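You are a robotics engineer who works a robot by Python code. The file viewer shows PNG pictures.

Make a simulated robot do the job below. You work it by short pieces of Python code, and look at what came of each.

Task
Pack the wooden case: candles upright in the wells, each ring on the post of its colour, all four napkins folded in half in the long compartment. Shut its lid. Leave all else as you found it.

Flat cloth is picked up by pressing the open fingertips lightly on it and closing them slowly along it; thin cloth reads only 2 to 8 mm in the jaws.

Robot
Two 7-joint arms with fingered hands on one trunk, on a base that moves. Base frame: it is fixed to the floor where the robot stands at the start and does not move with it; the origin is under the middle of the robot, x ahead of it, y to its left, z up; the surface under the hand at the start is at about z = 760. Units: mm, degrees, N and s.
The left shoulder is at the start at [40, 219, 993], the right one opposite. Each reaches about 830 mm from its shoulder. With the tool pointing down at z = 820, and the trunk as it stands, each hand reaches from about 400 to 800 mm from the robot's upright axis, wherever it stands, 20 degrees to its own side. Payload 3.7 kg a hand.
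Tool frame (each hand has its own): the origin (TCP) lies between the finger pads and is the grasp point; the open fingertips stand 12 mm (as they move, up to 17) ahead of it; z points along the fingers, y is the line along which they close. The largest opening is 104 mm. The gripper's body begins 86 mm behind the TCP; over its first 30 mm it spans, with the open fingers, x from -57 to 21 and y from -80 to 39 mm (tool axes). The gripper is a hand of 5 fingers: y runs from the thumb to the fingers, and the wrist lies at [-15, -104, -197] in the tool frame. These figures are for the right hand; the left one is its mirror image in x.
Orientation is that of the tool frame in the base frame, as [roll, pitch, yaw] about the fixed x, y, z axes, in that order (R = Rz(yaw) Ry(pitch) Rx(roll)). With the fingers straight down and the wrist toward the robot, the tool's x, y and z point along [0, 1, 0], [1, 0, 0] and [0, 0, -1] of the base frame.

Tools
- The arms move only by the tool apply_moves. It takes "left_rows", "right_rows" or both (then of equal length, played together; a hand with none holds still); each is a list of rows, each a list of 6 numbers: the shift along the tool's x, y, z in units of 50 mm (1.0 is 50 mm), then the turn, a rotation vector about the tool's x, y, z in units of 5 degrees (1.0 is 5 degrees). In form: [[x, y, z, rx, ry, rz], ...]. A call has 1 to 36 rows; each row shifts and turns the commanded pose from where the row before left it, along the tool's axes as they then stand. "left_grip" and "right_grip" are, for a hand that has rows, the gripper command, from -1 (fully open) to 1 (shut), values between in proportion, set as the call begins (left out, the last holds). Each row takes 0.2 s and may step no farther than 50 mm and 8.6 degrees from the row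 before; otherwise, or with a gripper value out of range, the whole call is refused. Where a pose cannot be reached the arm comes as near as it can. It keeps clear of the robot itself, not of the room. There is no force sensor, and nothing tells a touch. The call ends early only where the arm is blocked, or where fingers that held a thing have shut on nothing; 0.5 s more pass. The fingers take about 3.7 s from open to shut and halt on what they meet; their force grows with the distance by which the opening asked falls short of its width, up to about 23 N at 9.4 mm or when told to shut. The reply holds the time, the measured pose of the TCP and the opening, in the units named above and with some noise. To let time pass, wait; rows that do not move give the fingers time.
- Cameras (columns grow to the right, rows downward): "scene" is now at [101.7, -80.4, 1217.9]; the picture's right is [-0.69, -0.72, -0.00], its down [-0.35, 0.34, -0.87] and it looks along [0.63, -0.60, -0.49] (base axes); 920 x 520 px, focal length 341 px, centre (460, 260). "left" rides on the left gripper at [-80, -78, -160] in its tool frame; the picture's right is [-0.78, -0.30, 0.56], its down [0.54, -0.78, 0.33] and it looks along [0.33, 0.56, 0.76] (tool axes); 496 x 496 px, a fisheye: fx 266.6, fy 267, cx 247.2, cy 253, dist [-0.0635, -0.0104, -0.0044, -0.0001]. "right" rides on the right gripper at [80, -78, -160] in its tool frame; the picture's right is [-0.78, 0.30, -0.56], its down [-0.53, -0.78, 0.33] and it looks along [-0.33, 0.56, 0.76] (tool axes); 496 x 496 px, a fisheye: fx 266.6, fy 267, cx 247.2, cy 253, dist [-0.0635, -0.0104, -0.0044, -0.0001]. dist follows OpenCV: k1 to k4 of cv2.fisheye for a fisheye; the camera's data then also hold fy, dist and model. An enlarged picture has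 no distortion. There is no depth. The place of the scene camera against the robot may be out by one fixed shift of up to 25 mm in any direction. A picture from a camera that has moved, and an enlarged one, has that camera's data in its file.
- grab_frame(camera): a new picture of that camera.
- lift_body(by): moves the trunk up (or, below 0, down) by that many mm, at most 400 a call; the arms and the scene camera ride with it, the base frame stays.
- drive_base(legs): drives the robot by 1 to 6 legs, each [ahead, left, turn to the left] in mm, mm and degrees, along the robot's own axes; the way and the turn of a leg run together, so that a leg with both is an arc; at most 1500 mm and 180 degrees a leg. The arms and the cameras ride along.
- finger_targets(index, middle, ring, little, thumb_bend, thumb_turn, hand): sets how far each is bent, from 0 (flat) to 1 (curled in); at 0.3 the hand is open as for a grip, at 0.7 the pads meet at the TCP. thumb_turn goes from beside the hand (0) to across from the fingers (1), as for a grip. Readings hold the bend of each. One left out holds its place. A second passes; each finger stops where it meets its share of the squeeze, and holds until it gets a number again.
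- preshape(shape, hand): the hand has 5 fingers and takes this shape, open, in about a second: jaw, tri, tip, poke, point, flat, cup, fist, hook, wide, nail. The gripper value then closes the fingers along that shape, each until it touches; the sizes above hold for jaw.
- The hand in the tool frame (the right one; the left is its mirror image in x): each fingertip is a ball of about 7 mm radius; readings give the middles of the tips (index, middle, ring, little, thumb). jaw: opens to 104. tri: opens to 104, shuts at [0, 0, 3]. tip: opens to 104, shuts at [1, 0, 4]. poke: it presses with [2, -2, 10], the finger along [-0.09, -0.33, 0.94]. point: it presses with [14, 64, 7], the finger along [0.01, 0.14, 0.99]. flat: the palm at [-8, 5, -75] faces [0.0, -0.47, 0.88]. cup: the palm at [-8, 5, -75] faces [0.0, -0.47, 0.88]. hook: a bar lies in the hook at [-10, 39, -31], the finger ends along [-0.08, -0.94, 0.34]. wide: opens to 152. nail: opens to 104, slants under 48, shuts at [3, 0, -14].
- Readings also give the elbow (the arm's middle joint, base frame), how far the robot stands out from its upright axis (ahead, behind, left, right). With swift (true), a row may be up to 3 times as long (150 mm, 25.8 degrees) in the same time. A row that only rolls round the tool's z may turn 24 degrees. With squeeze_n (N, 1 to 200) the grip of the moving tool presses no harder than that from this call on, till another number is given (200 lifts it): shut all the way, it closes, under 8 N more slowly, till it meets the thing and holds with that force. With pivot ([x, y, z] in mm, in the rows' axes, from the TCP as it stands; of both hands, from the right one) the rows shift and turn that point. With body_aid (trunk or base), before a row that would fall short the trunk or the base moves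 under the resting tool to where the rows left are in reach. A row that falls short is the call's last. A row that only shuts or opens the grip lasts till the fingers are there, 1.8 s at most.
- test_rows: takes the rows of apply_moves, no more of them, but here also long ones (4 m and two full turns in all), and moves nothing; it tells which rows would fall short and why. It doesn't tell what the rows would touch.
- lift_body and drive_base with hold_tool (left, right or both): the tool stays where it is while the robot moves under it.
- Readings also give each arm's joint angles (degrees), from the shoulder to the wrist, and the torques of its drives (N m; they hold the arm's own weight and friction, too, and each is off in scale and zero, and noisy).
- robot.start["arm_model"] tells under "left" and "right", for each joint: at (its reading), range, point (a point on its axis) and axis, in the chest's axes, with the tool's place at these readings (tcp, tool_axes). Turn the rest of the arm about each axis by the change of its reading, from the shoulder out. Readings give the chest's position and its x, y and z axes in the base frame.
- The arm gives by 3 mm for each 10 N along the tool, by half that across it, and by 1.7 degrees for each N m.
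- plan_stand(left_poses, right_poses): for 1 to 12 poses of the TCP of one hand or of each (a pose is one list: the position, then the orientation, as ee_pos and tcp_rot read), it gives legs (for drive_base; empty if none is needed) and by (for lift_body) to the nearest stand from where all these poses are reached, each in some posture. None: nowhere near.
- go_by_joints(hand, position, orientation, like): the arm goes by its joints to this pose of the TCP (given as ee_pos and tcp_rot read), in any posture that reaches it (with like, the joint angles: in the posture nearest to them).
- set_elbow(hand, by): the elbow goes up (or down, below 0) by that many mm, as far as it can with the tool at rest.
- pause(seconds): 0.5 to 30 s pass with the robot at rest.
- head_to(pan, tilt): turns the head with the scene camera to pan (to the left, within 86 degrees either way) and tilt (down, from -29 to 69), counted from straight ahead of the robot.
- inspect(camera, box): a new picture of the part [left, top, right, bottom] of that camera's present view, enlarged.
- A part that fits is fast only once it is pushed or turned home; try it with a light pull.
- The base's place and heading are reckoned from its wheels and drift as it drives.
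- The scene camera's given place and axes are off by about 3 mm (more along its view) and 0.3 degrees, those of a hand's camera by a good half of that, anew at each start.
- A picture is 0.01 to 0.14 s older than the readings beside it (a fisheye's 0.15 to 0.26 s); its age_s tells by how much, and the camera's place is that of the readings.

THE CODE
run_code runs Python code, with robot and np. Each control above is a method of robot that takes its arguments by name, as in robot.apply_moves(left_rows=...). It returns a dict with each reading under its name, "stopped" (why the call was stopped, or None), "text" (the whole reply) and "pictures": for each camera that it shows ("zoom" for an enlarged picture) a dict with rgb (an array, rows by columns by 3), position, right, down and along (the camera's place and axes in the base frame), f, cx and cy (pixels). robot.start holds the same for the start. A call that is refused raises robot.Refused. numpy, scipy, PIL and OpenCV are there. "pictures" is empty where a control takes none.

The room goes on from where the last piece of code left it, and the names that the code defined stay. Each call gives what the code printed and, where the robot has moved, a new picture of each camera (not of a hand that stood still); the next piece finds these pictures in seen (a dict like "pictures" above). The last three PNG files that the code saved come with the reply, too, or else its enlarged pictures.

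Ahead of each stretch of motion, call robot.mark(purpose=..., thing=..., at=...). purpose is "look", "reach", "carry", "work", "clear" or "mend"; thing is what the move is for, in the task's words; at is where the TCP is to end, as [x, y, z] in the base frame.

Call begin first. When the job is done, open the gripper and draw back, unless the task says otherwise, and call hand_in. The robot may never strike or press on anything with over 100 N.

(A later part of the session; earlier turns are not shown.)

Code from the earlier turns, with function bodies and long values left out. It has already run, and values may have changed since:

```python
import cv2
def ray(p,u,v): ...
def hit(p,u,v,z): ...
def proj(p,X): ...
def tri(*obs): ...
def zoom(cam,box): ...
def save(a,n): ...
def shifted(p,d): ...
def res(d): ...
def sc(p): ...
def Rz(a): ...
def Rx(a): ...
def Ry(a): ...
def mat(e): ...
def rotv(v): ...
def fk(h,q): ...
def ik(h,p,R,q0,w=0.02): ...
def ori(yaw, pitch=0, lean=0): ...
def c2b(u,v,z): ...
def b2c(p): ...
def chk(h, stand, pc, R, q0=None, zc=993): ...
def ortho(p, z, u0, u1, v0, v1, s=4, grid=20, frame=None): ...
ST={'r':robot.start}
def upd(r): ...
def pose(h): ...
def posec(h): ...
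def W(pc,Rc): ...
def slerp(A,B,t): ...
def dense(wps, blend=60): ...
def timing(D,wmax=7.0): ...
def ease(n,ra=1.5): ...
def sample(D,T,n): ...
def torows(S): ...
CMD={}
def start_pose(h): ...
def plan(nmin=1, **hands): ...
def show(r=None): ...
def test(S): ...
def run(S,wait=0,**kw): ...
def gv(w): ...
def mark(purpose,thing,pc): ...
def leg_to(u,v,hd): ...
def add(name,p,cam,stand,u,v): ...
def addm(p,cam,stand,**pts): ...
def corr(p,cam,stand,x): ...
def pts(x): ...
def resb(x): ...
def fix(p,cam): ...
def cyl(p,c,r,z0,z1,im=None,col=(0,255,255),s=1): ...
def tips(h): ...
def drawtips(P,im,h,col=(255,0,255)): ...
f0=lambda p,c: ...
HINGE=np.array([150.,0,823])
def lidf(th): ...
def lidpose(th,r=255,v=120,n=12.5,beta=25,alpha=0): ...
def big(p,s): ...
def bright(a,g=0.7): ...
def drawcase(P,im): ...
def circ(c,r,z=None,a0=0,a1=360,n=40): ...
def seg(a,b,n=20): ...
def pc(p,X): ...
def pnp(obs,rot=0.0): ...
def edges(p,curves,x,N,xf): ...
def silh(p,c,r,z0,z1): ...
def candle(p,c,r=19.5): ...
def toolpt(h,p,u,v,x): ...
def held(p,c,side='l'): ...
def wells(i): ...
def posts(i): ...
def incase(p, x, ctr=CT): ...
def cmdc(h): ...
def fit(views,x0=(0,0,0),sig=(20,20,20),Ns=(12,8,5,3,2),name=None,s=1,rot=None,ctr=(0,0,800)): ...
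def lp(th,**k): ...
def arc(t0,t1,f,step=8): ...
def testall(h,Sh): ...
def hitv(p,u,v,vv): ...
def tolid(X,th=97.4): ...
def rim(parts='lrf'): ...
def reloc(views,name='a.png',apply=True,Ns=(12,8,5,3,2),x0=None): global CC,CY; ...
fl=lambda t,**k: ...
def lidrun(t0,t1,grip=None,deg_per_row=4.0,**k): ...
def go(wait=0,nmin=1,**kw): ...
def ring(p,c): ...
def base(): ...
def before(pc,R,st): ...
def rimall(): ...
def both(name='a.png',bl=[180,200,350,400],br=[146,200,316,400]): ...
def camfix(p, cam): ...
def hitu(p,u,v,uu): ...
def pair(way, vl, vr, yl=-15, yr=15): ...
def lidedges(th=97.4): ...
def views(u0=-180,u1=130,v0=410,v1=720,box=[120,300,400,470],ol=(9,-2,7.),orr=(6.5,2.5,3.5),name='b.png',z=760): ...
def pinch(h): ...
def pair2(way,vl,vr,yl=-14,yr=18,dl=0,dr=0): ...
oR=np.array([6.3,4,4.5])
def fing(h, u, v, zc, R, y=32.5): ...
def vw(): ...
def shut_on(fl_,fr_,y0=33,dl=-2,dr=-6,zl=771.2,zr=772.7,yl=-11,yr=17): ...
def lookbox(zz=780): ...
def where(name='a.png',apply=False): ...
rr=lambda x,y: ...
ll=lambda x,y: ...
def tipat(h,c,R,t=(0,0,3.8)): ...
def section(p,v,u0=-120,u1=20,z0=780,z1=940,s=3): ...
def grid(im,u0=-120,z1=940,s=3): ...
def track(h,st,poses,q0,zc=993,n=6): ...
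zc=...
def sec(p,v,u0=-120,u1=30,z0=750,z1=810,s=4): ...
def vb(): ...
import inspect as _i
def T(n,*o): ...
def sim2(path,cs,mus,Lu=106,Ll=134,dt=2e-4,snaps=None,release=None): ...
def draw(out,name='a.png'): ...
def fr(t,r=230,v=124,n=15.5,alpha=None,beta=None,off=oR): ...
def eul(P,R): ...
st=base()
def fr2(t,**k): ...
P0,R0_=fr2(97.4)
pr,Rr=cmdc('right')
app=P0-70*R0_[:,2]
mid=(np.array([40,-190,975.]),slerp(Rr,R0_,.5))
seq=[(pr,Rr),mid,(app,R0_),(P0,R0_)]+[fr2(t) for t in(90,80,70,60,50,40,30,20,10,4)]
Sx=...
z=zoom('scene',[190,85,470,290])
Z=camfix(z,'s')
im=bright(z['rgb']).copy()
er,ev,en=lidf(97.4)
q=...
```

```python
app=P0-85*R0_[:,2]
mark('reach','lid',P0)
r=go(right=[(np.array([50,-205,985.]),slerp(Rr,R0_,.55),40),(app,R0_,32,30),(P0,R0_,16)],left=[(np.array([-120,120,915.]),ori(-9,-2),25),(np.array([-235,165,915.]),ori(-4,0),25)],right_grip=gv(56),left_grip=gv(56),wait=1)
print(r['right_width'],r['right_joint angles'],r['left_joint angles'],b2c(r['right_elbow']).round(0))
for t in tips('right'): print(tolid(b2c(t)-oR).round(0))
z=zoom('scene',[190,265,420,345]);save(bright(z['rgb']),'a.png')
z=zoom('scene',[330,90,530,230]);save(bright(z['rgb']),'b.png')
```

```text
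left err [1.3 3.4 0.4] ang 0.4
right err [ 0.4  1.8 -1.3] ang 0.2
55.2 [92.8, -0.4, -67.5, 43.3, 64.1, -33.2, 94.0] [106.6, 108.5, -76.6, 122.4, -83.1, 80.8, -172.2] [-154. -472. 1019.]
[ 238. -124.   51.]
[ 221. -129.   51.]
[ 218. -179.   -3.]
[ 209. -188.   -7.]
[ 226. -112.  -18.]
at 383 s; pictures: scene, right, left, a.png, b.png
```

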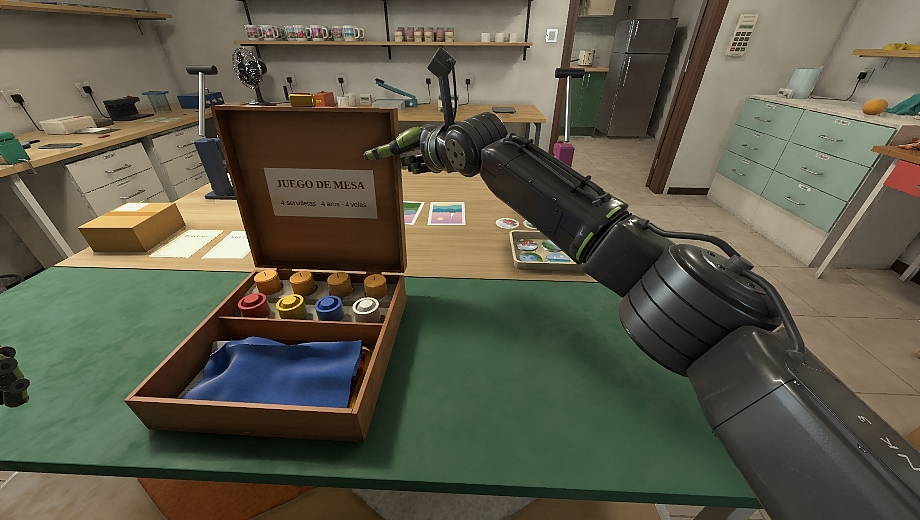

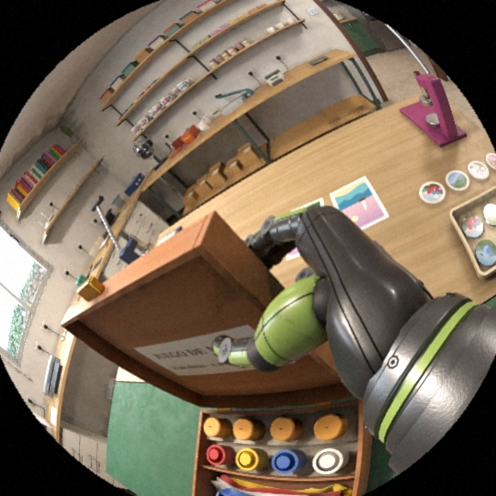

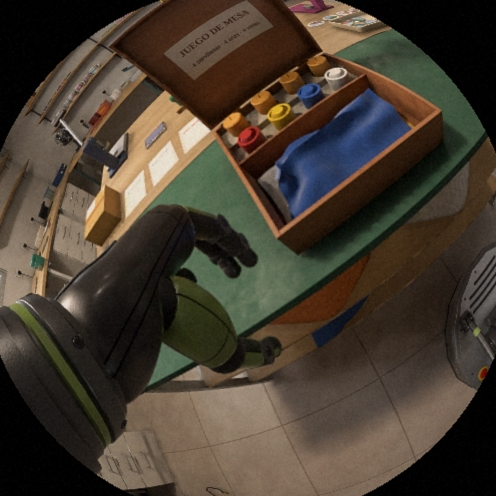

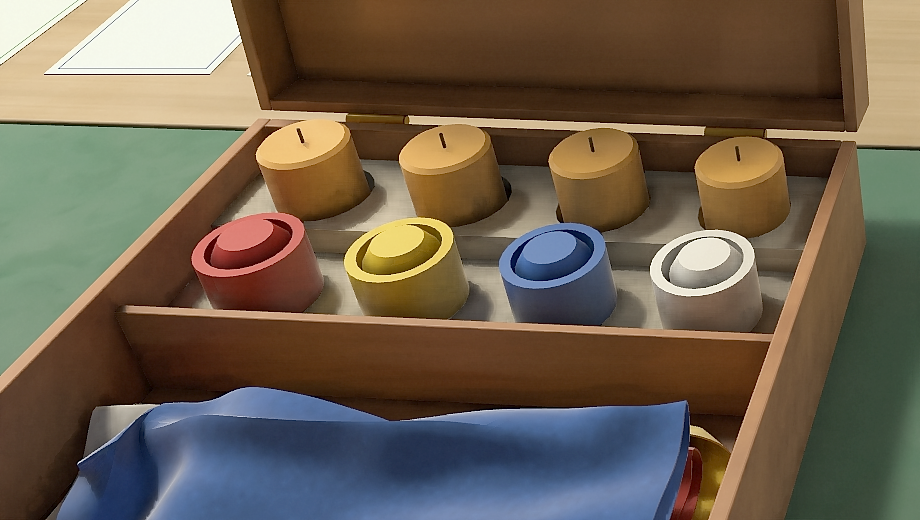

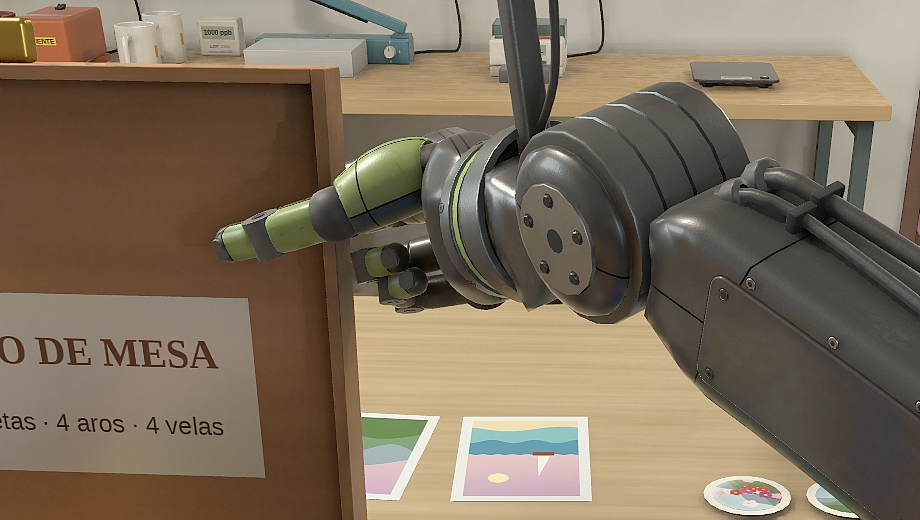

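```python
def lidrun2(t0,t1,grip=None,deg_per_row=4.0,f=None,wait=0):
    f=f or fr2
    n=int(np.ceil(abs(t1-t0)/deg_per_row+1.5));S={'right':[W(*f(t0+(t1-t0)*s)) for s in ease(n)]};S['right'][0]=start_pose('right')
    t=testall('right',S['right'])
    if 'short' in t: print(t);return
    return run(S,wait,**({} if grip is None else dict(right_grip=gv(grip))))
mark('work','lid',fr2(35)[0])
r=lidrun2(97.4,35,grip=40)
print(r['right_width'],r['right_joint angles'],b2c(r['right_elbow']).round(0))
for t in tips('right'): print(tolid(b2c(t)-oR,35).round(0))
z=zoom('scene',[100,150,520,450]);Z=camfix(z,'s');im=bright(z['rgb']).copy()
er,ev,en=lidf(35)
for r_,v_,n_,col in[(294,-149.6,0,(255,0,0)),(294,149.6,0,(255,0,0)),(294,-149.6,30,(0,255,255)),(294,149.6,30,(0,255,255))]:
    q=proj(Z,c2b(*(HINGE+r_*er+v_*ev+n_*en))[None])[0];cv2.circle(im,(int(round(q[0])),int(round(q[1]))),2,col,-1)
save(im,'a.png')
```

```text
right err [ 0.2  2.3 -1.3] ang 0.1
40.0 [78.5, 22.2, -75.9, 108.5, 11.8, -38.2, 96.1] [-166. -596.  941.]
[ 230. -107.   40.]
[ 214. -116.   40.]
[ 240. -181.   25.]
[ 233. -193.   26.]
[ 233. -126.  -14.]
at 388 s; pictures: scene, right, a.png
```

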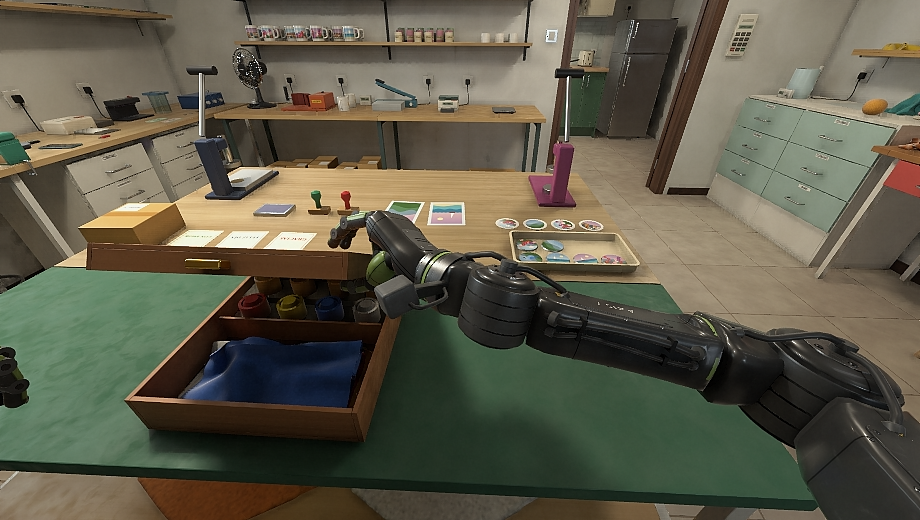

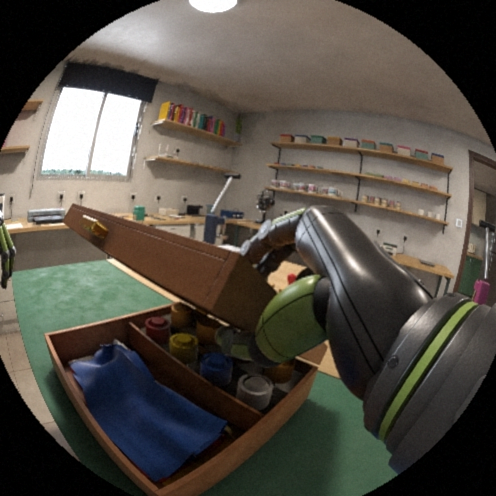

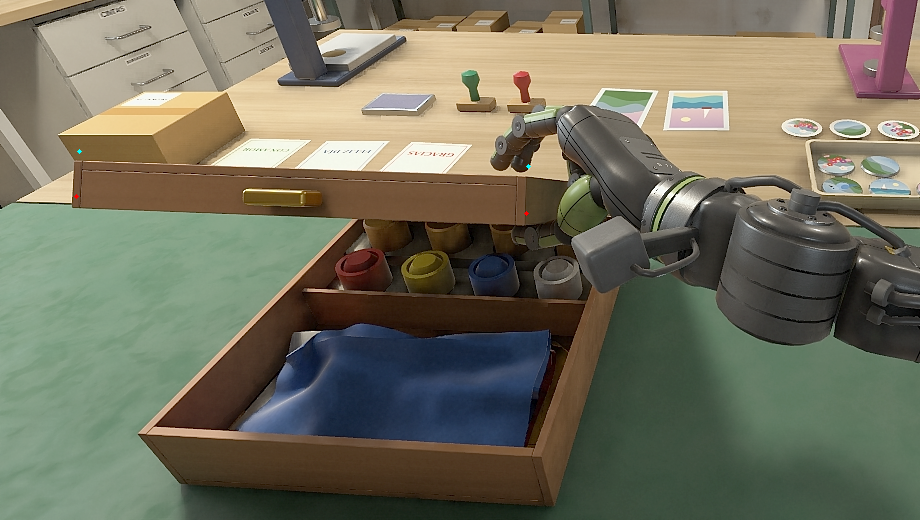

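```python
def fr3(t): return fr2(t,v=np.interp(t,[9,35],[131,124]))
mark('work','lid',fr3(9)[0])
r=lidrun2(35,9,f=fr3,deg_per_row=3.2,wait=1)
print(r['right_width'],r['right_joint angles'],b2c(r['right_elbow']).round(0),r['right_fingertips'])
for t in tips('right'): print((b2c(t)-oR).round(1))
zs=zoom('scene',[330,330,450,410]);zr=zoom('right',[140,240,330,430])
save(bright(zs['rgb']),'a.png');save(bright(zr['rgb'],.55),'b.png');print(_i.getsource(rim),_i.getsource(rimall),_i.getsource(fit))
```

```text
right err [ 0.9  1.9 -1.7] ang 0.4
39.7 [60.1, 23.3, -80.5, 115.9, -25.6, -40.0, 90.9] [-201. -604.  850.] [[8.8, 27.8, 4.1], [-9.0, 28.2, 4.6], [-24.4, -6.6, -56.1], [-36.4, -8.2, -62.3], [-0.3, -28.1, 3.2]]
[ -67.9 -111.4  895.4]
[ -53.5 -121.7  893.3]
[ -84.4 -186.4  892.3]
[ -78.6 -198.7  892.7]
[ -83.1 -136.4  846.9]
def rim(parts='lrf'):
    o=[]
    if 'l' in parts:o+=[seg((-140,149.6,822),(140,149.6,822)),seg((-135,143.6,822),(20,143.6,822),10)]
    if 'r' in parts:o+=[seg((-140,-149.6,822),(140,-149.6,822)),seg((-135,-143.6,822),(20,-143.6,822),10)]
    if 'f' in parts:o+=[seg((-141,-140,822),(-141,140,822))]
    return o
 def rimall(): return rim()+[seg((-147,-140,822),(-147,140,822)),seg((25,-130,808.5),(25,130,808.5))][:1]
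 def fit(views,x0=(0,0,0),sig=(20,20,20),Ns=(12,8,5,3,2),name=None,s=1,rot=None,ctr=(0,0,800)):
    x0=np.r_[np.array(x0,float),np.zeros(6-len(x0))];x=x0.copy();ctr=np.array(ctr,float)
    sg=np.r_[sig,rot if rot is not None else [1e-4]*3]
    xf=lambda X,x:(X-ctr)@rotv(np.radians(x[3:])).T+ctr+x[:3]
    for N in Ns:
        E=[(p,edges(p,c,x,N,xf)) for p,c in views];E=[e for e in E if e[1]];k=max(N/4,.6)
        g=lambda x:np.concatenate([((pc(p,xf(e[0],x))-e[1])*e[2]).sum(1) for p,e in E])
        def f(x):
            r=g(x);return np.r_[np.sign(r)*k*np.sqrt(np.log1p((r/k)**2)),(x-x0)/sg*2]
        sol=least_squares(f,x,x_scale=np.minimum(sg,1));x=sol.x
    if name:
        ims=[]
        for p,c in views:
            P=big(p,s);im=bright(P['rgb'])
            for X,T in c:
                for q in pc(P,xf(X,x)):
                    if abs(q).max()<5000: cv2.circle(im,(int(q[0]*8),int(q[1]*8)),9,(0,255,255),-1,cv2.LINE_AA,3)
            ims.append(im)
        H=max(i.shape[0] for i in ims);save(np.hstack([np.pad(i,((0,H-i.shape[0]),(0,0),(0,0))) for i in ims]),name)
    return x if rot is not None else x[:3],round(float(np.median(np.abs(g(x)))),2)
at 390 s; pictures: scene, right, a.png, b.png
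```

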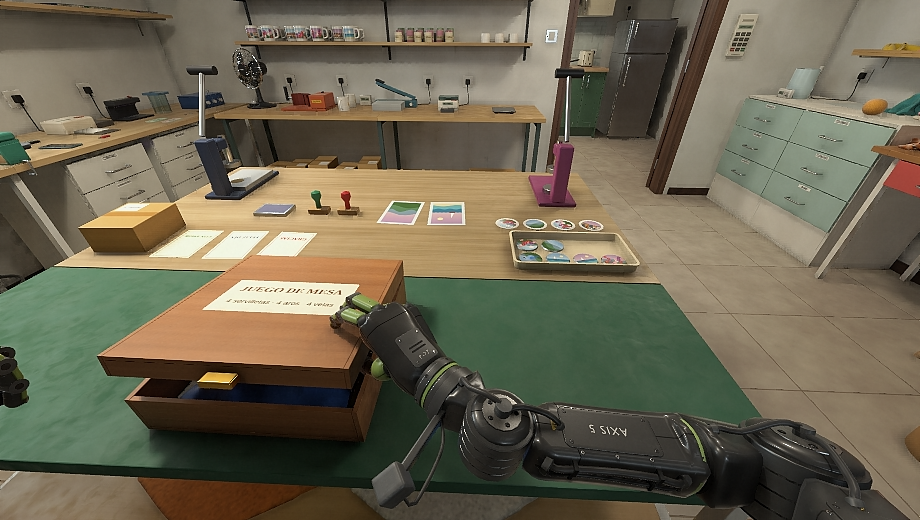

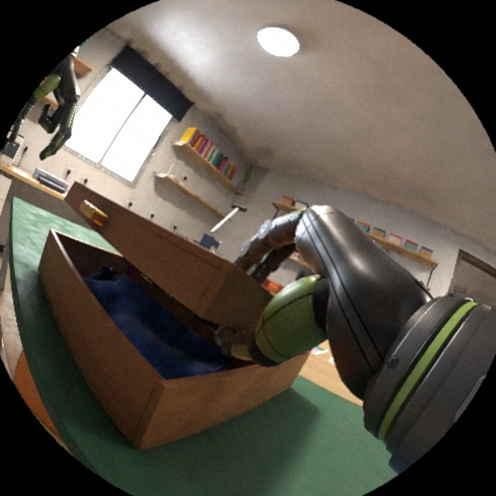

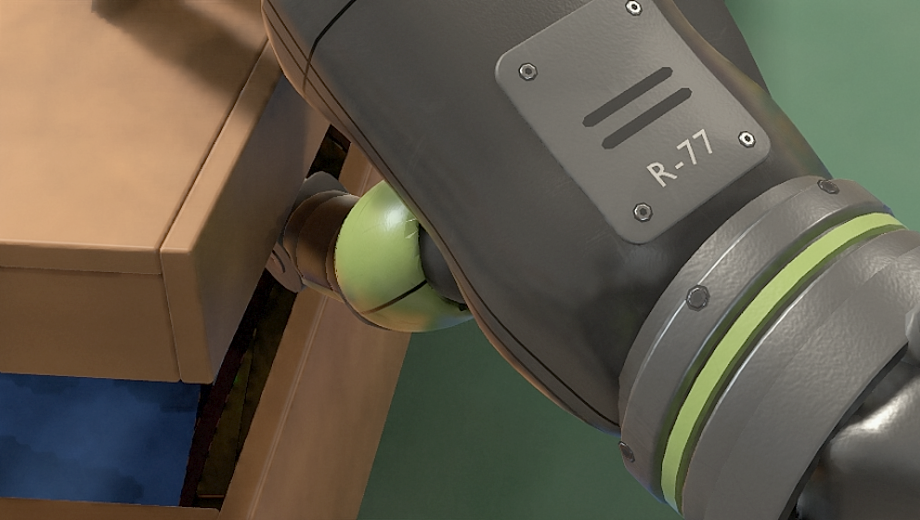

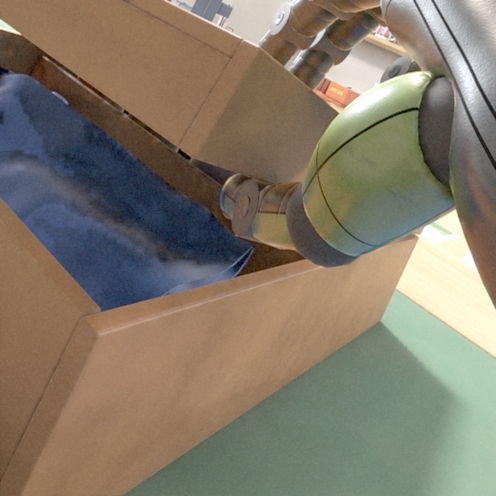

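```python
zr2=zoom('right',[90,280,330,470]);Zr=camfix(zr2,'r');Zr1=camfix(zr,'r');Zs=camfix(zs,'s')
cur=[seg((-140,-149.6,822),(-60,-149.6,822),10),seg((-140,-143.6,822),(-60,-143.6,822),10),seg((-147,-140,822),(-147,0,822),10),seg((-141,-135,822),(-141,0,822),10),seg((-147,-149.6,815),(-147,-149.6,765),8),seg((-140,-149.6,759),(140,-149.6,759),14),seg((-147,-145,759),(-147,-60,759),8),seg((147,-149.6,815),(147,-149.6,765),8)]
x=fit([(Zr,cur)],(0,0,0),sig=(8,8,8),name='a.png',s=2,Ns=(10,7,5,3,2));print(x)
print('lid corner scene',hitv(Zs,211,383,-149.6).round(1),'rim inner corner',b2c(hit(Zs,219,508,822)).round(1))
print('lid corner right cam',hitv(Zr1,190,157,-149.6).round(1),hitv(Zr1,100,335,-149.6).round(1))
X,e=tri((Zs,285,265),(Zr1,242,205));print('joint disc',b2c(X).round(1),e)
```

```text
(array([ 0.8, -1.1,  1.3]), 0.23)
lid corner scene [-143.8 -149.6  863.6] rim inner corner [-141.1 -143.2  822. ]
lid corner right cam [-143.1 -149.6  865.8] [-143.8 -149.6  820.7]
joint disc [-109.3 -150.5  853. ] [0.6, 0.6]
at 390 s; pictures: a.png
```

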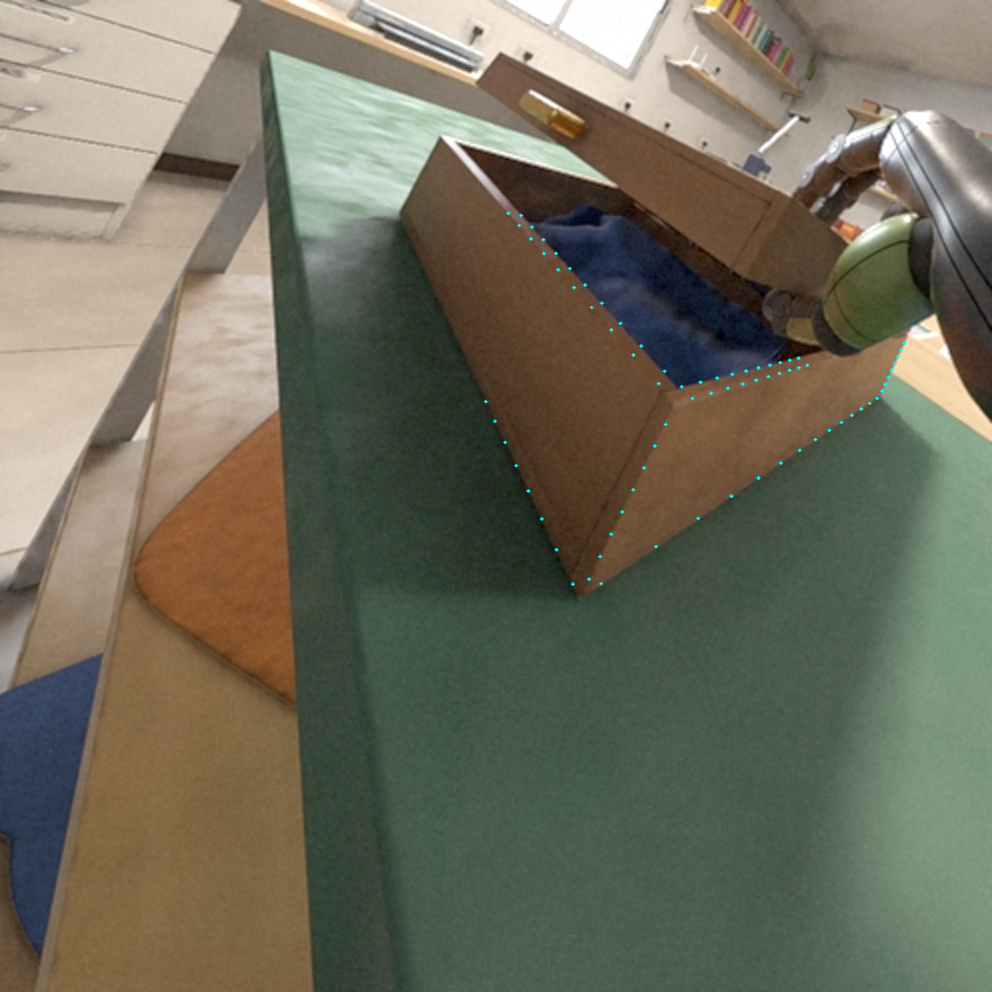

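```python
off=oR+np.array([0.8,-1.1,1.3])+np.array([-0.9,-1.9,1.7])
Rk=lambda b:fr(9,alpha=37.4,beta=b)[1]
def th_pose(tip,b):
    R=Rk(b);return np.array(tip,float)+off-R@np.array([-0.3,-30.5,3.2]),R
wp=[(*th_pose((-86,-141,833),27),5,5),(*th_pose((-87,-149,831.5),28),3,3),(*th_pose((-88,-154,829.5),29),2,2),(*th_pose((-89,-159,824.5),30),2,2),(*th_pose((-92,-168,824),30),4)]
mark('work','lid',wp[-1][0])
r=go(right=wp,right_grip=gv(45),wait=2)
print(r['right_width'],r['right_joint angles'],b2c(r['right_elbow']).round(0),r['right_fingertips'])
for t in tips('right'): print((b2c(t)-oR).round(1))
zs=zoom('scene',[110,330,430,460]);zr=zoom('right',[40,170,330,440])
save(bright(zs['rgb']),'a.png');save(bright(zr['rgb'],.55),'b.png')
```

```text
right err [ 0.1  1.3 -1.4] ang 0.3
43.4 [61.2, 29.4, -82.1, 120.1, -19.4, -39.3, 88.6] [-208. -635.  860.] [[8.8, 29.1, 4.5], [-9.4, 29.3, 3.4], [-24.4, -6.6, -56.1], [-36.4, -8.2, -62.3], [-0.1, -30.3, 2.5]]
[ -72.6 -139.5  874. ]
[ -58.7 -151.3  872.7]
[ -89.1 -215.5  876.3]
[ -83.1 -227.7  877.1]
[ -92.3 -170.   826.2]
at 394 s; pictures: scene, right, a.png, b.png
```

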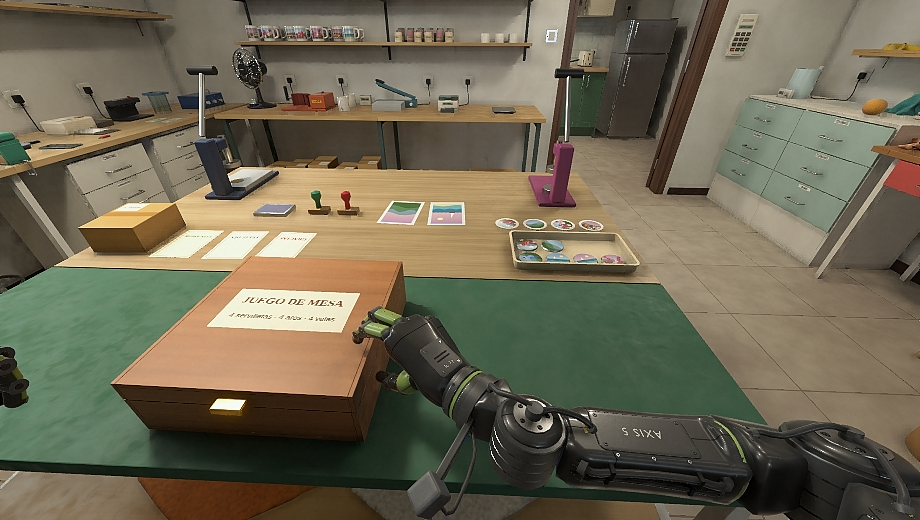

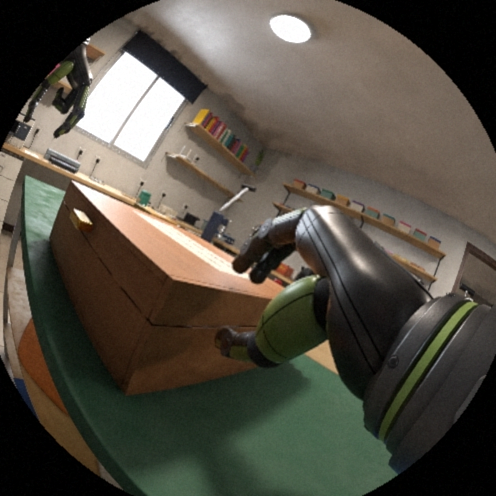

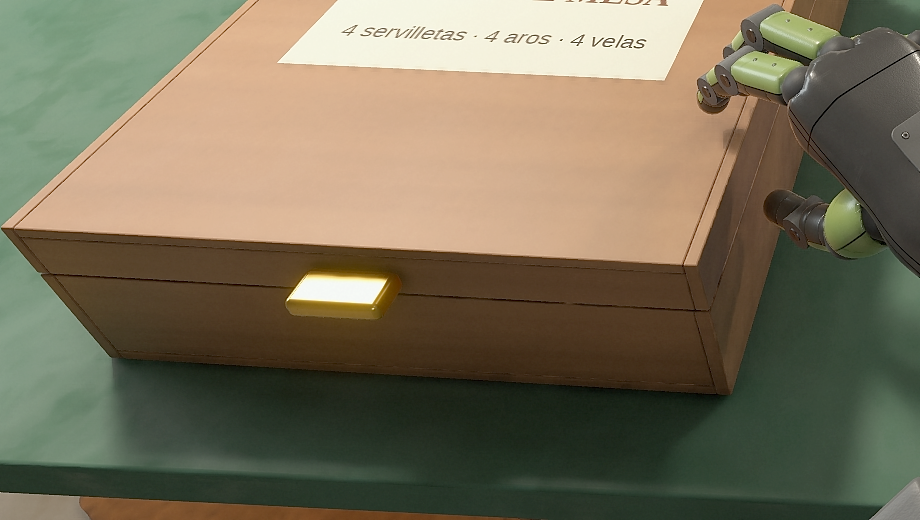

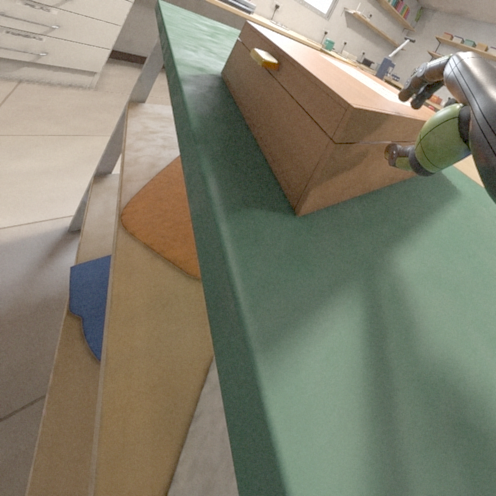

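```python
z=zoom('right',[125,280,215,370]);Z=camfix(z,'r');save(bright(z['rgb'],.6),'a.png')
z2=zoom('scene',[290,375,390,450]);Z2=camfix(z2,'s');im=bright(z2['rgb']).copy()
for p in[(-144,-149.6,853),(-144,-149.6,823),(-147,-149.6,822),(-147,-149.6,759)]:
    q=proj(Z2,c2b(*p)[None])[0];cv2.circle(im,(int(round(q[0])),int(round(q[1]))),2,(0,255,255),-1)
save(im,'b.png');save(robot.start['pictures']['scene']['rgb'],'c.png')
```

```text
at 394 s; pictures: a.png, b.png, c.png
```

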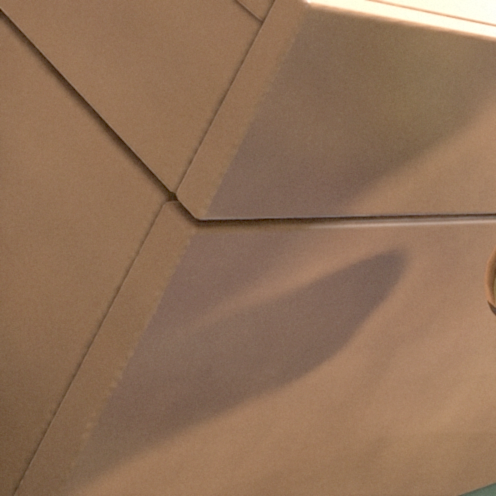

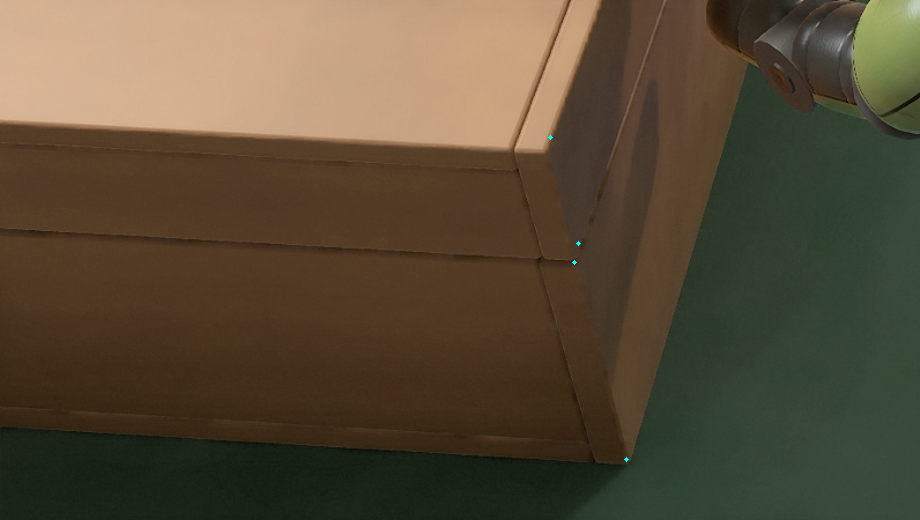

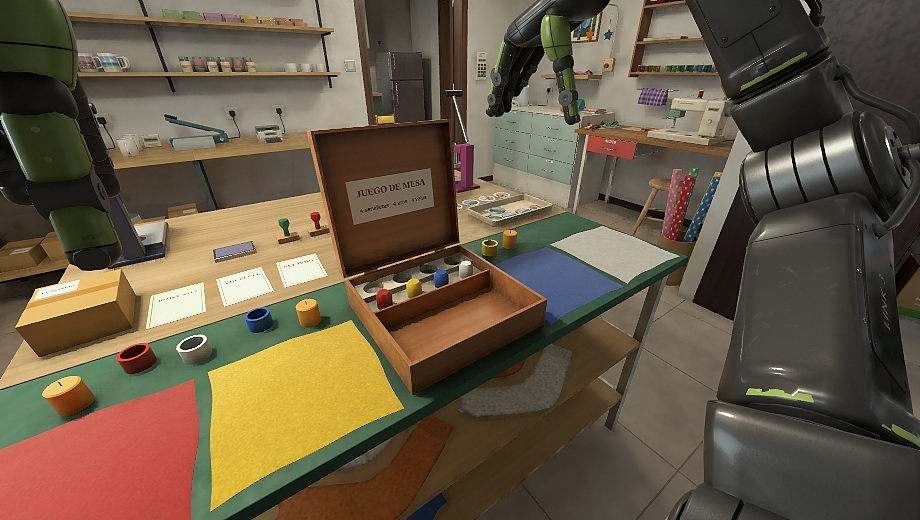

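```python
pr,Rr=cmdc('right');pl,Rl=cmdc('left')
end=np.array([-190,-290,940.])
mark('clear','lid',end)
r=go(right=[(pr+[-15,-45,15],Rr,16,20),(end,Rr,28)],left=[(pl+[-15,15,15],Rl,10)],right_grip=-1,left_grip=-1,wait=2)
print(r['left_width'],r['right_width'])
zc=zoom('scene',[90,240,430,460]);save(bright(zc['rgb']),'b.png')
cur=[seg((-147,-140,759),(-147,140,759)),seg((-140,-149.6,759),(100,-149.6,759)),seg((-140,149.6,853),(140,149.6,853)),seg((147,-140,853),(147,140,853))]
reloc([(fix(zc,'s'),cur)],apply=False,name='a.png',Ns=(10,6,4,2))
```

```text
NOT RUN left hand would fall short: row 6, 9 (row 6: joint 7 at its end (1 is at the shoulder); short by 3.0 mm and 0.0 degrees; another posture of the arm reaches the last pose; with body_aid the robot looks for a place from which the rows are in reach)
right hand would fall short: row 7, 8, 9, 10 (row 7: joint 4 at its end (1 is at the shoulder); short by 9.0 mm and 0.0 degrees; the last pose is in reach with the trunk moved by 150.0 mm; with body_aid the robot looks for a place from which the rows ar
Traceback (most recent call last):
  File "code202", line 4, in <module>
    r=go(right=[(pr+[-15,-45,15],Rr,16,20),(end,Rr,28)],left=[(pl+[-15,15,15],Rl,10)],right_grip=-1,left_grip=-1,wait=2)
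  File "code54", line 4, in go
    if 'short' in t: print('NOT RUN',t[:500]);raise RuntimeError('short')
                                              ^^^^^^^^^^^^^^^^^^^^^^^^^^^
RuntimeError: short
at 394 s; pictures: scene
```

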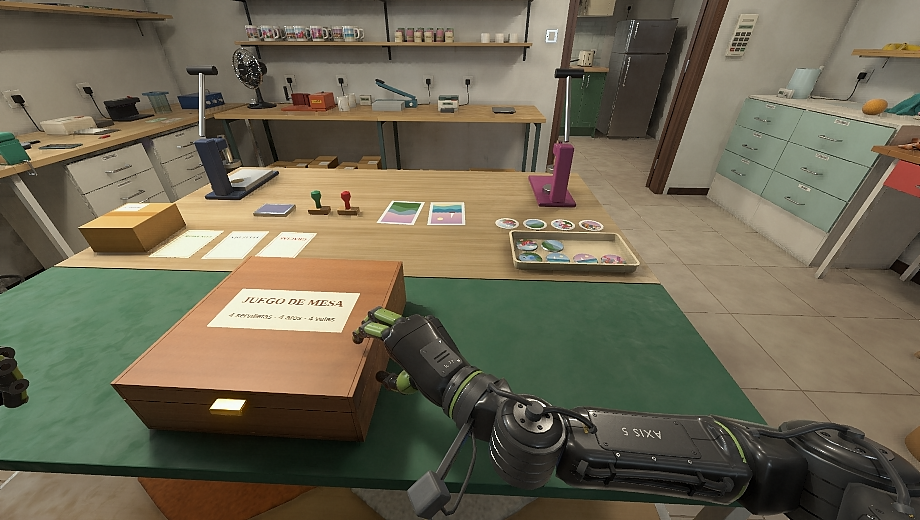

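```python
end=np.array([-85,-300,945.])
S=plan(right=[(pr+[-8,-45,15],Rr,16,20),(end,Rr,28)]);rows=torows(S['right'])+[[0.]*6]*2
t=robot.test_rows(right_rows=rows)['text'];print(t[:200])
if 'short' not in t:
    mark('clear','lid',end)
    r=upd(robot.apply_moves(right_rows=rows,left_rows=[[0.]*6]*len(rows),right_grip=-1,left_grip=-1));CMD.clear()
    print(r['stopped'],r['left_width'],r['right_width'],posec('right')[0].round(0),posec('left')[0].round(0))
    zc=zoom('scene',[90,240,430,460]);save(bright(zc['rgb']),'b.png')
    cur=[seg((-147,-140,759),(-147,140,759)),seg((-140,-149.6,759),(100,-149.6,759)),seg((-140,149.6,853),(140,149.6,853)),seg((147,-140,853),(147,140,853))]
    reloc([(fix(zc,'s'),cur)],apply=False,name='a.png',Ns=(10,6,4,2))
```

```text
every row is in reach
right fingertips at the last pose, as now bent (base frame): [[440.0, -720.0, 966.0], [453.0, -733.0, 964.0], [413.0, -793.0, 967.0], [417.0, -805.0, 969.0], [417.0, -746.0, 918.
None 102.9 96.7 [ -84. -298.  943.] [-235.  168.  916.]
reloc [-2.02, -0.46, 1.36, 0.04, 0.05, 0.03] 0.16
at 397 s; pictures: scene, right, left, b.png, a.png
```

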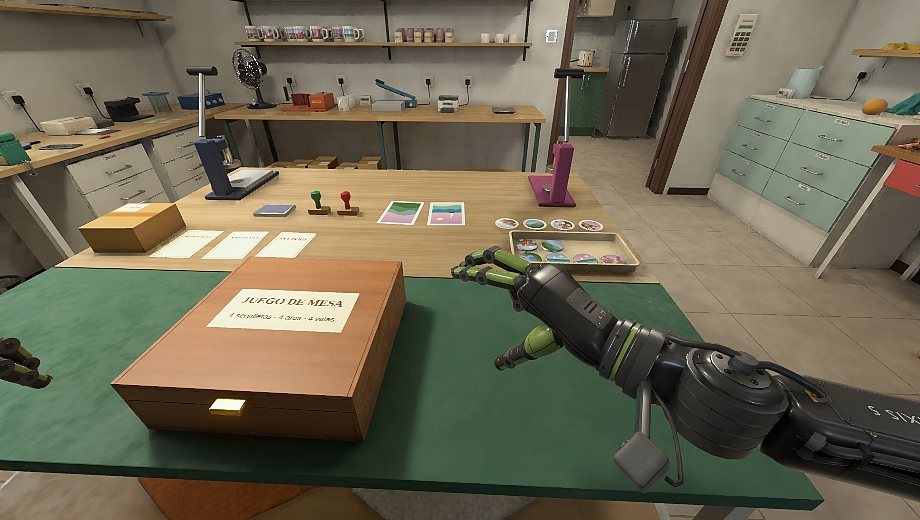

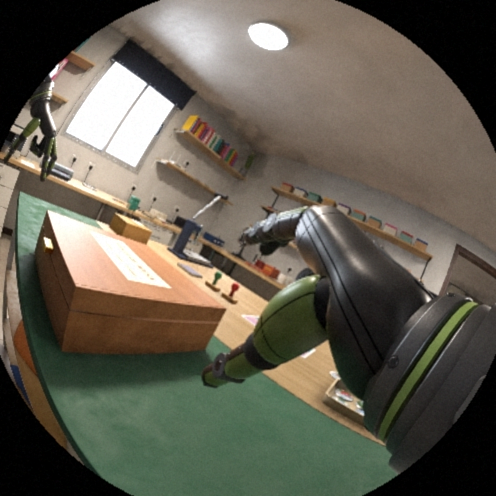

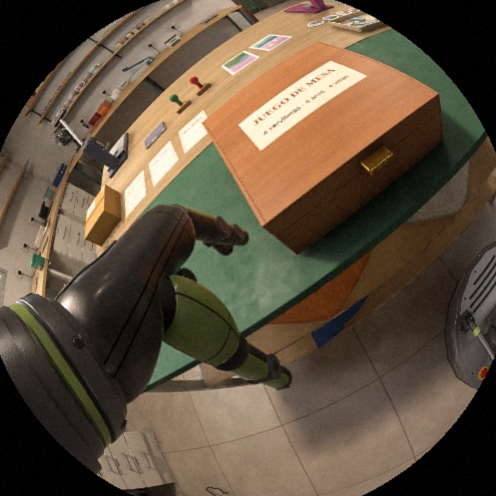

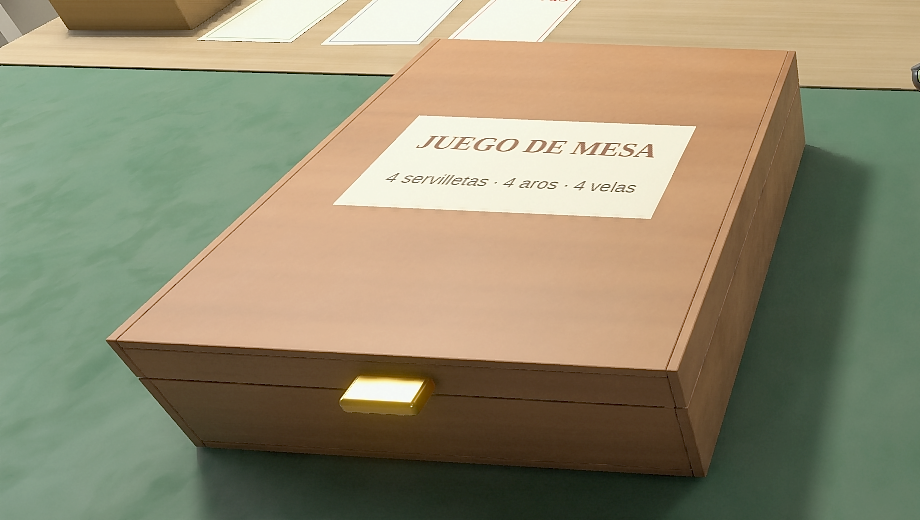

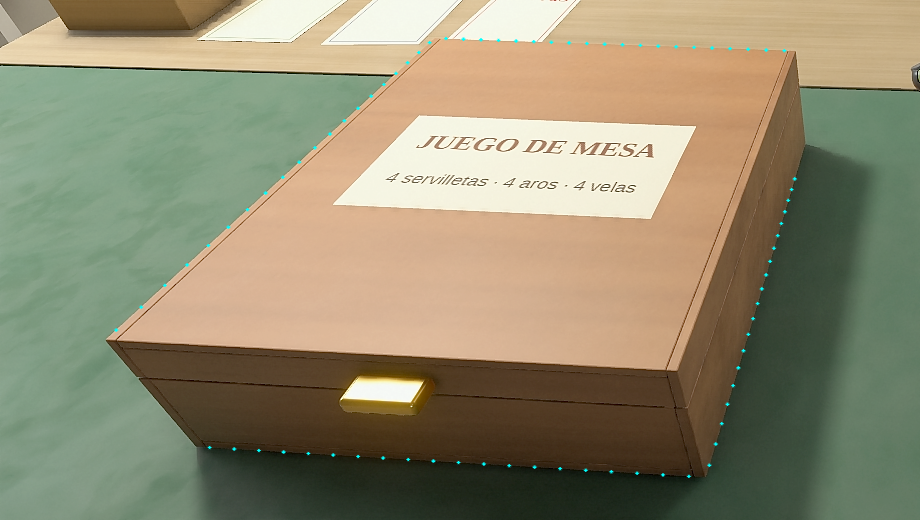

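Request:
hand_in()

```text
Handed in.
```

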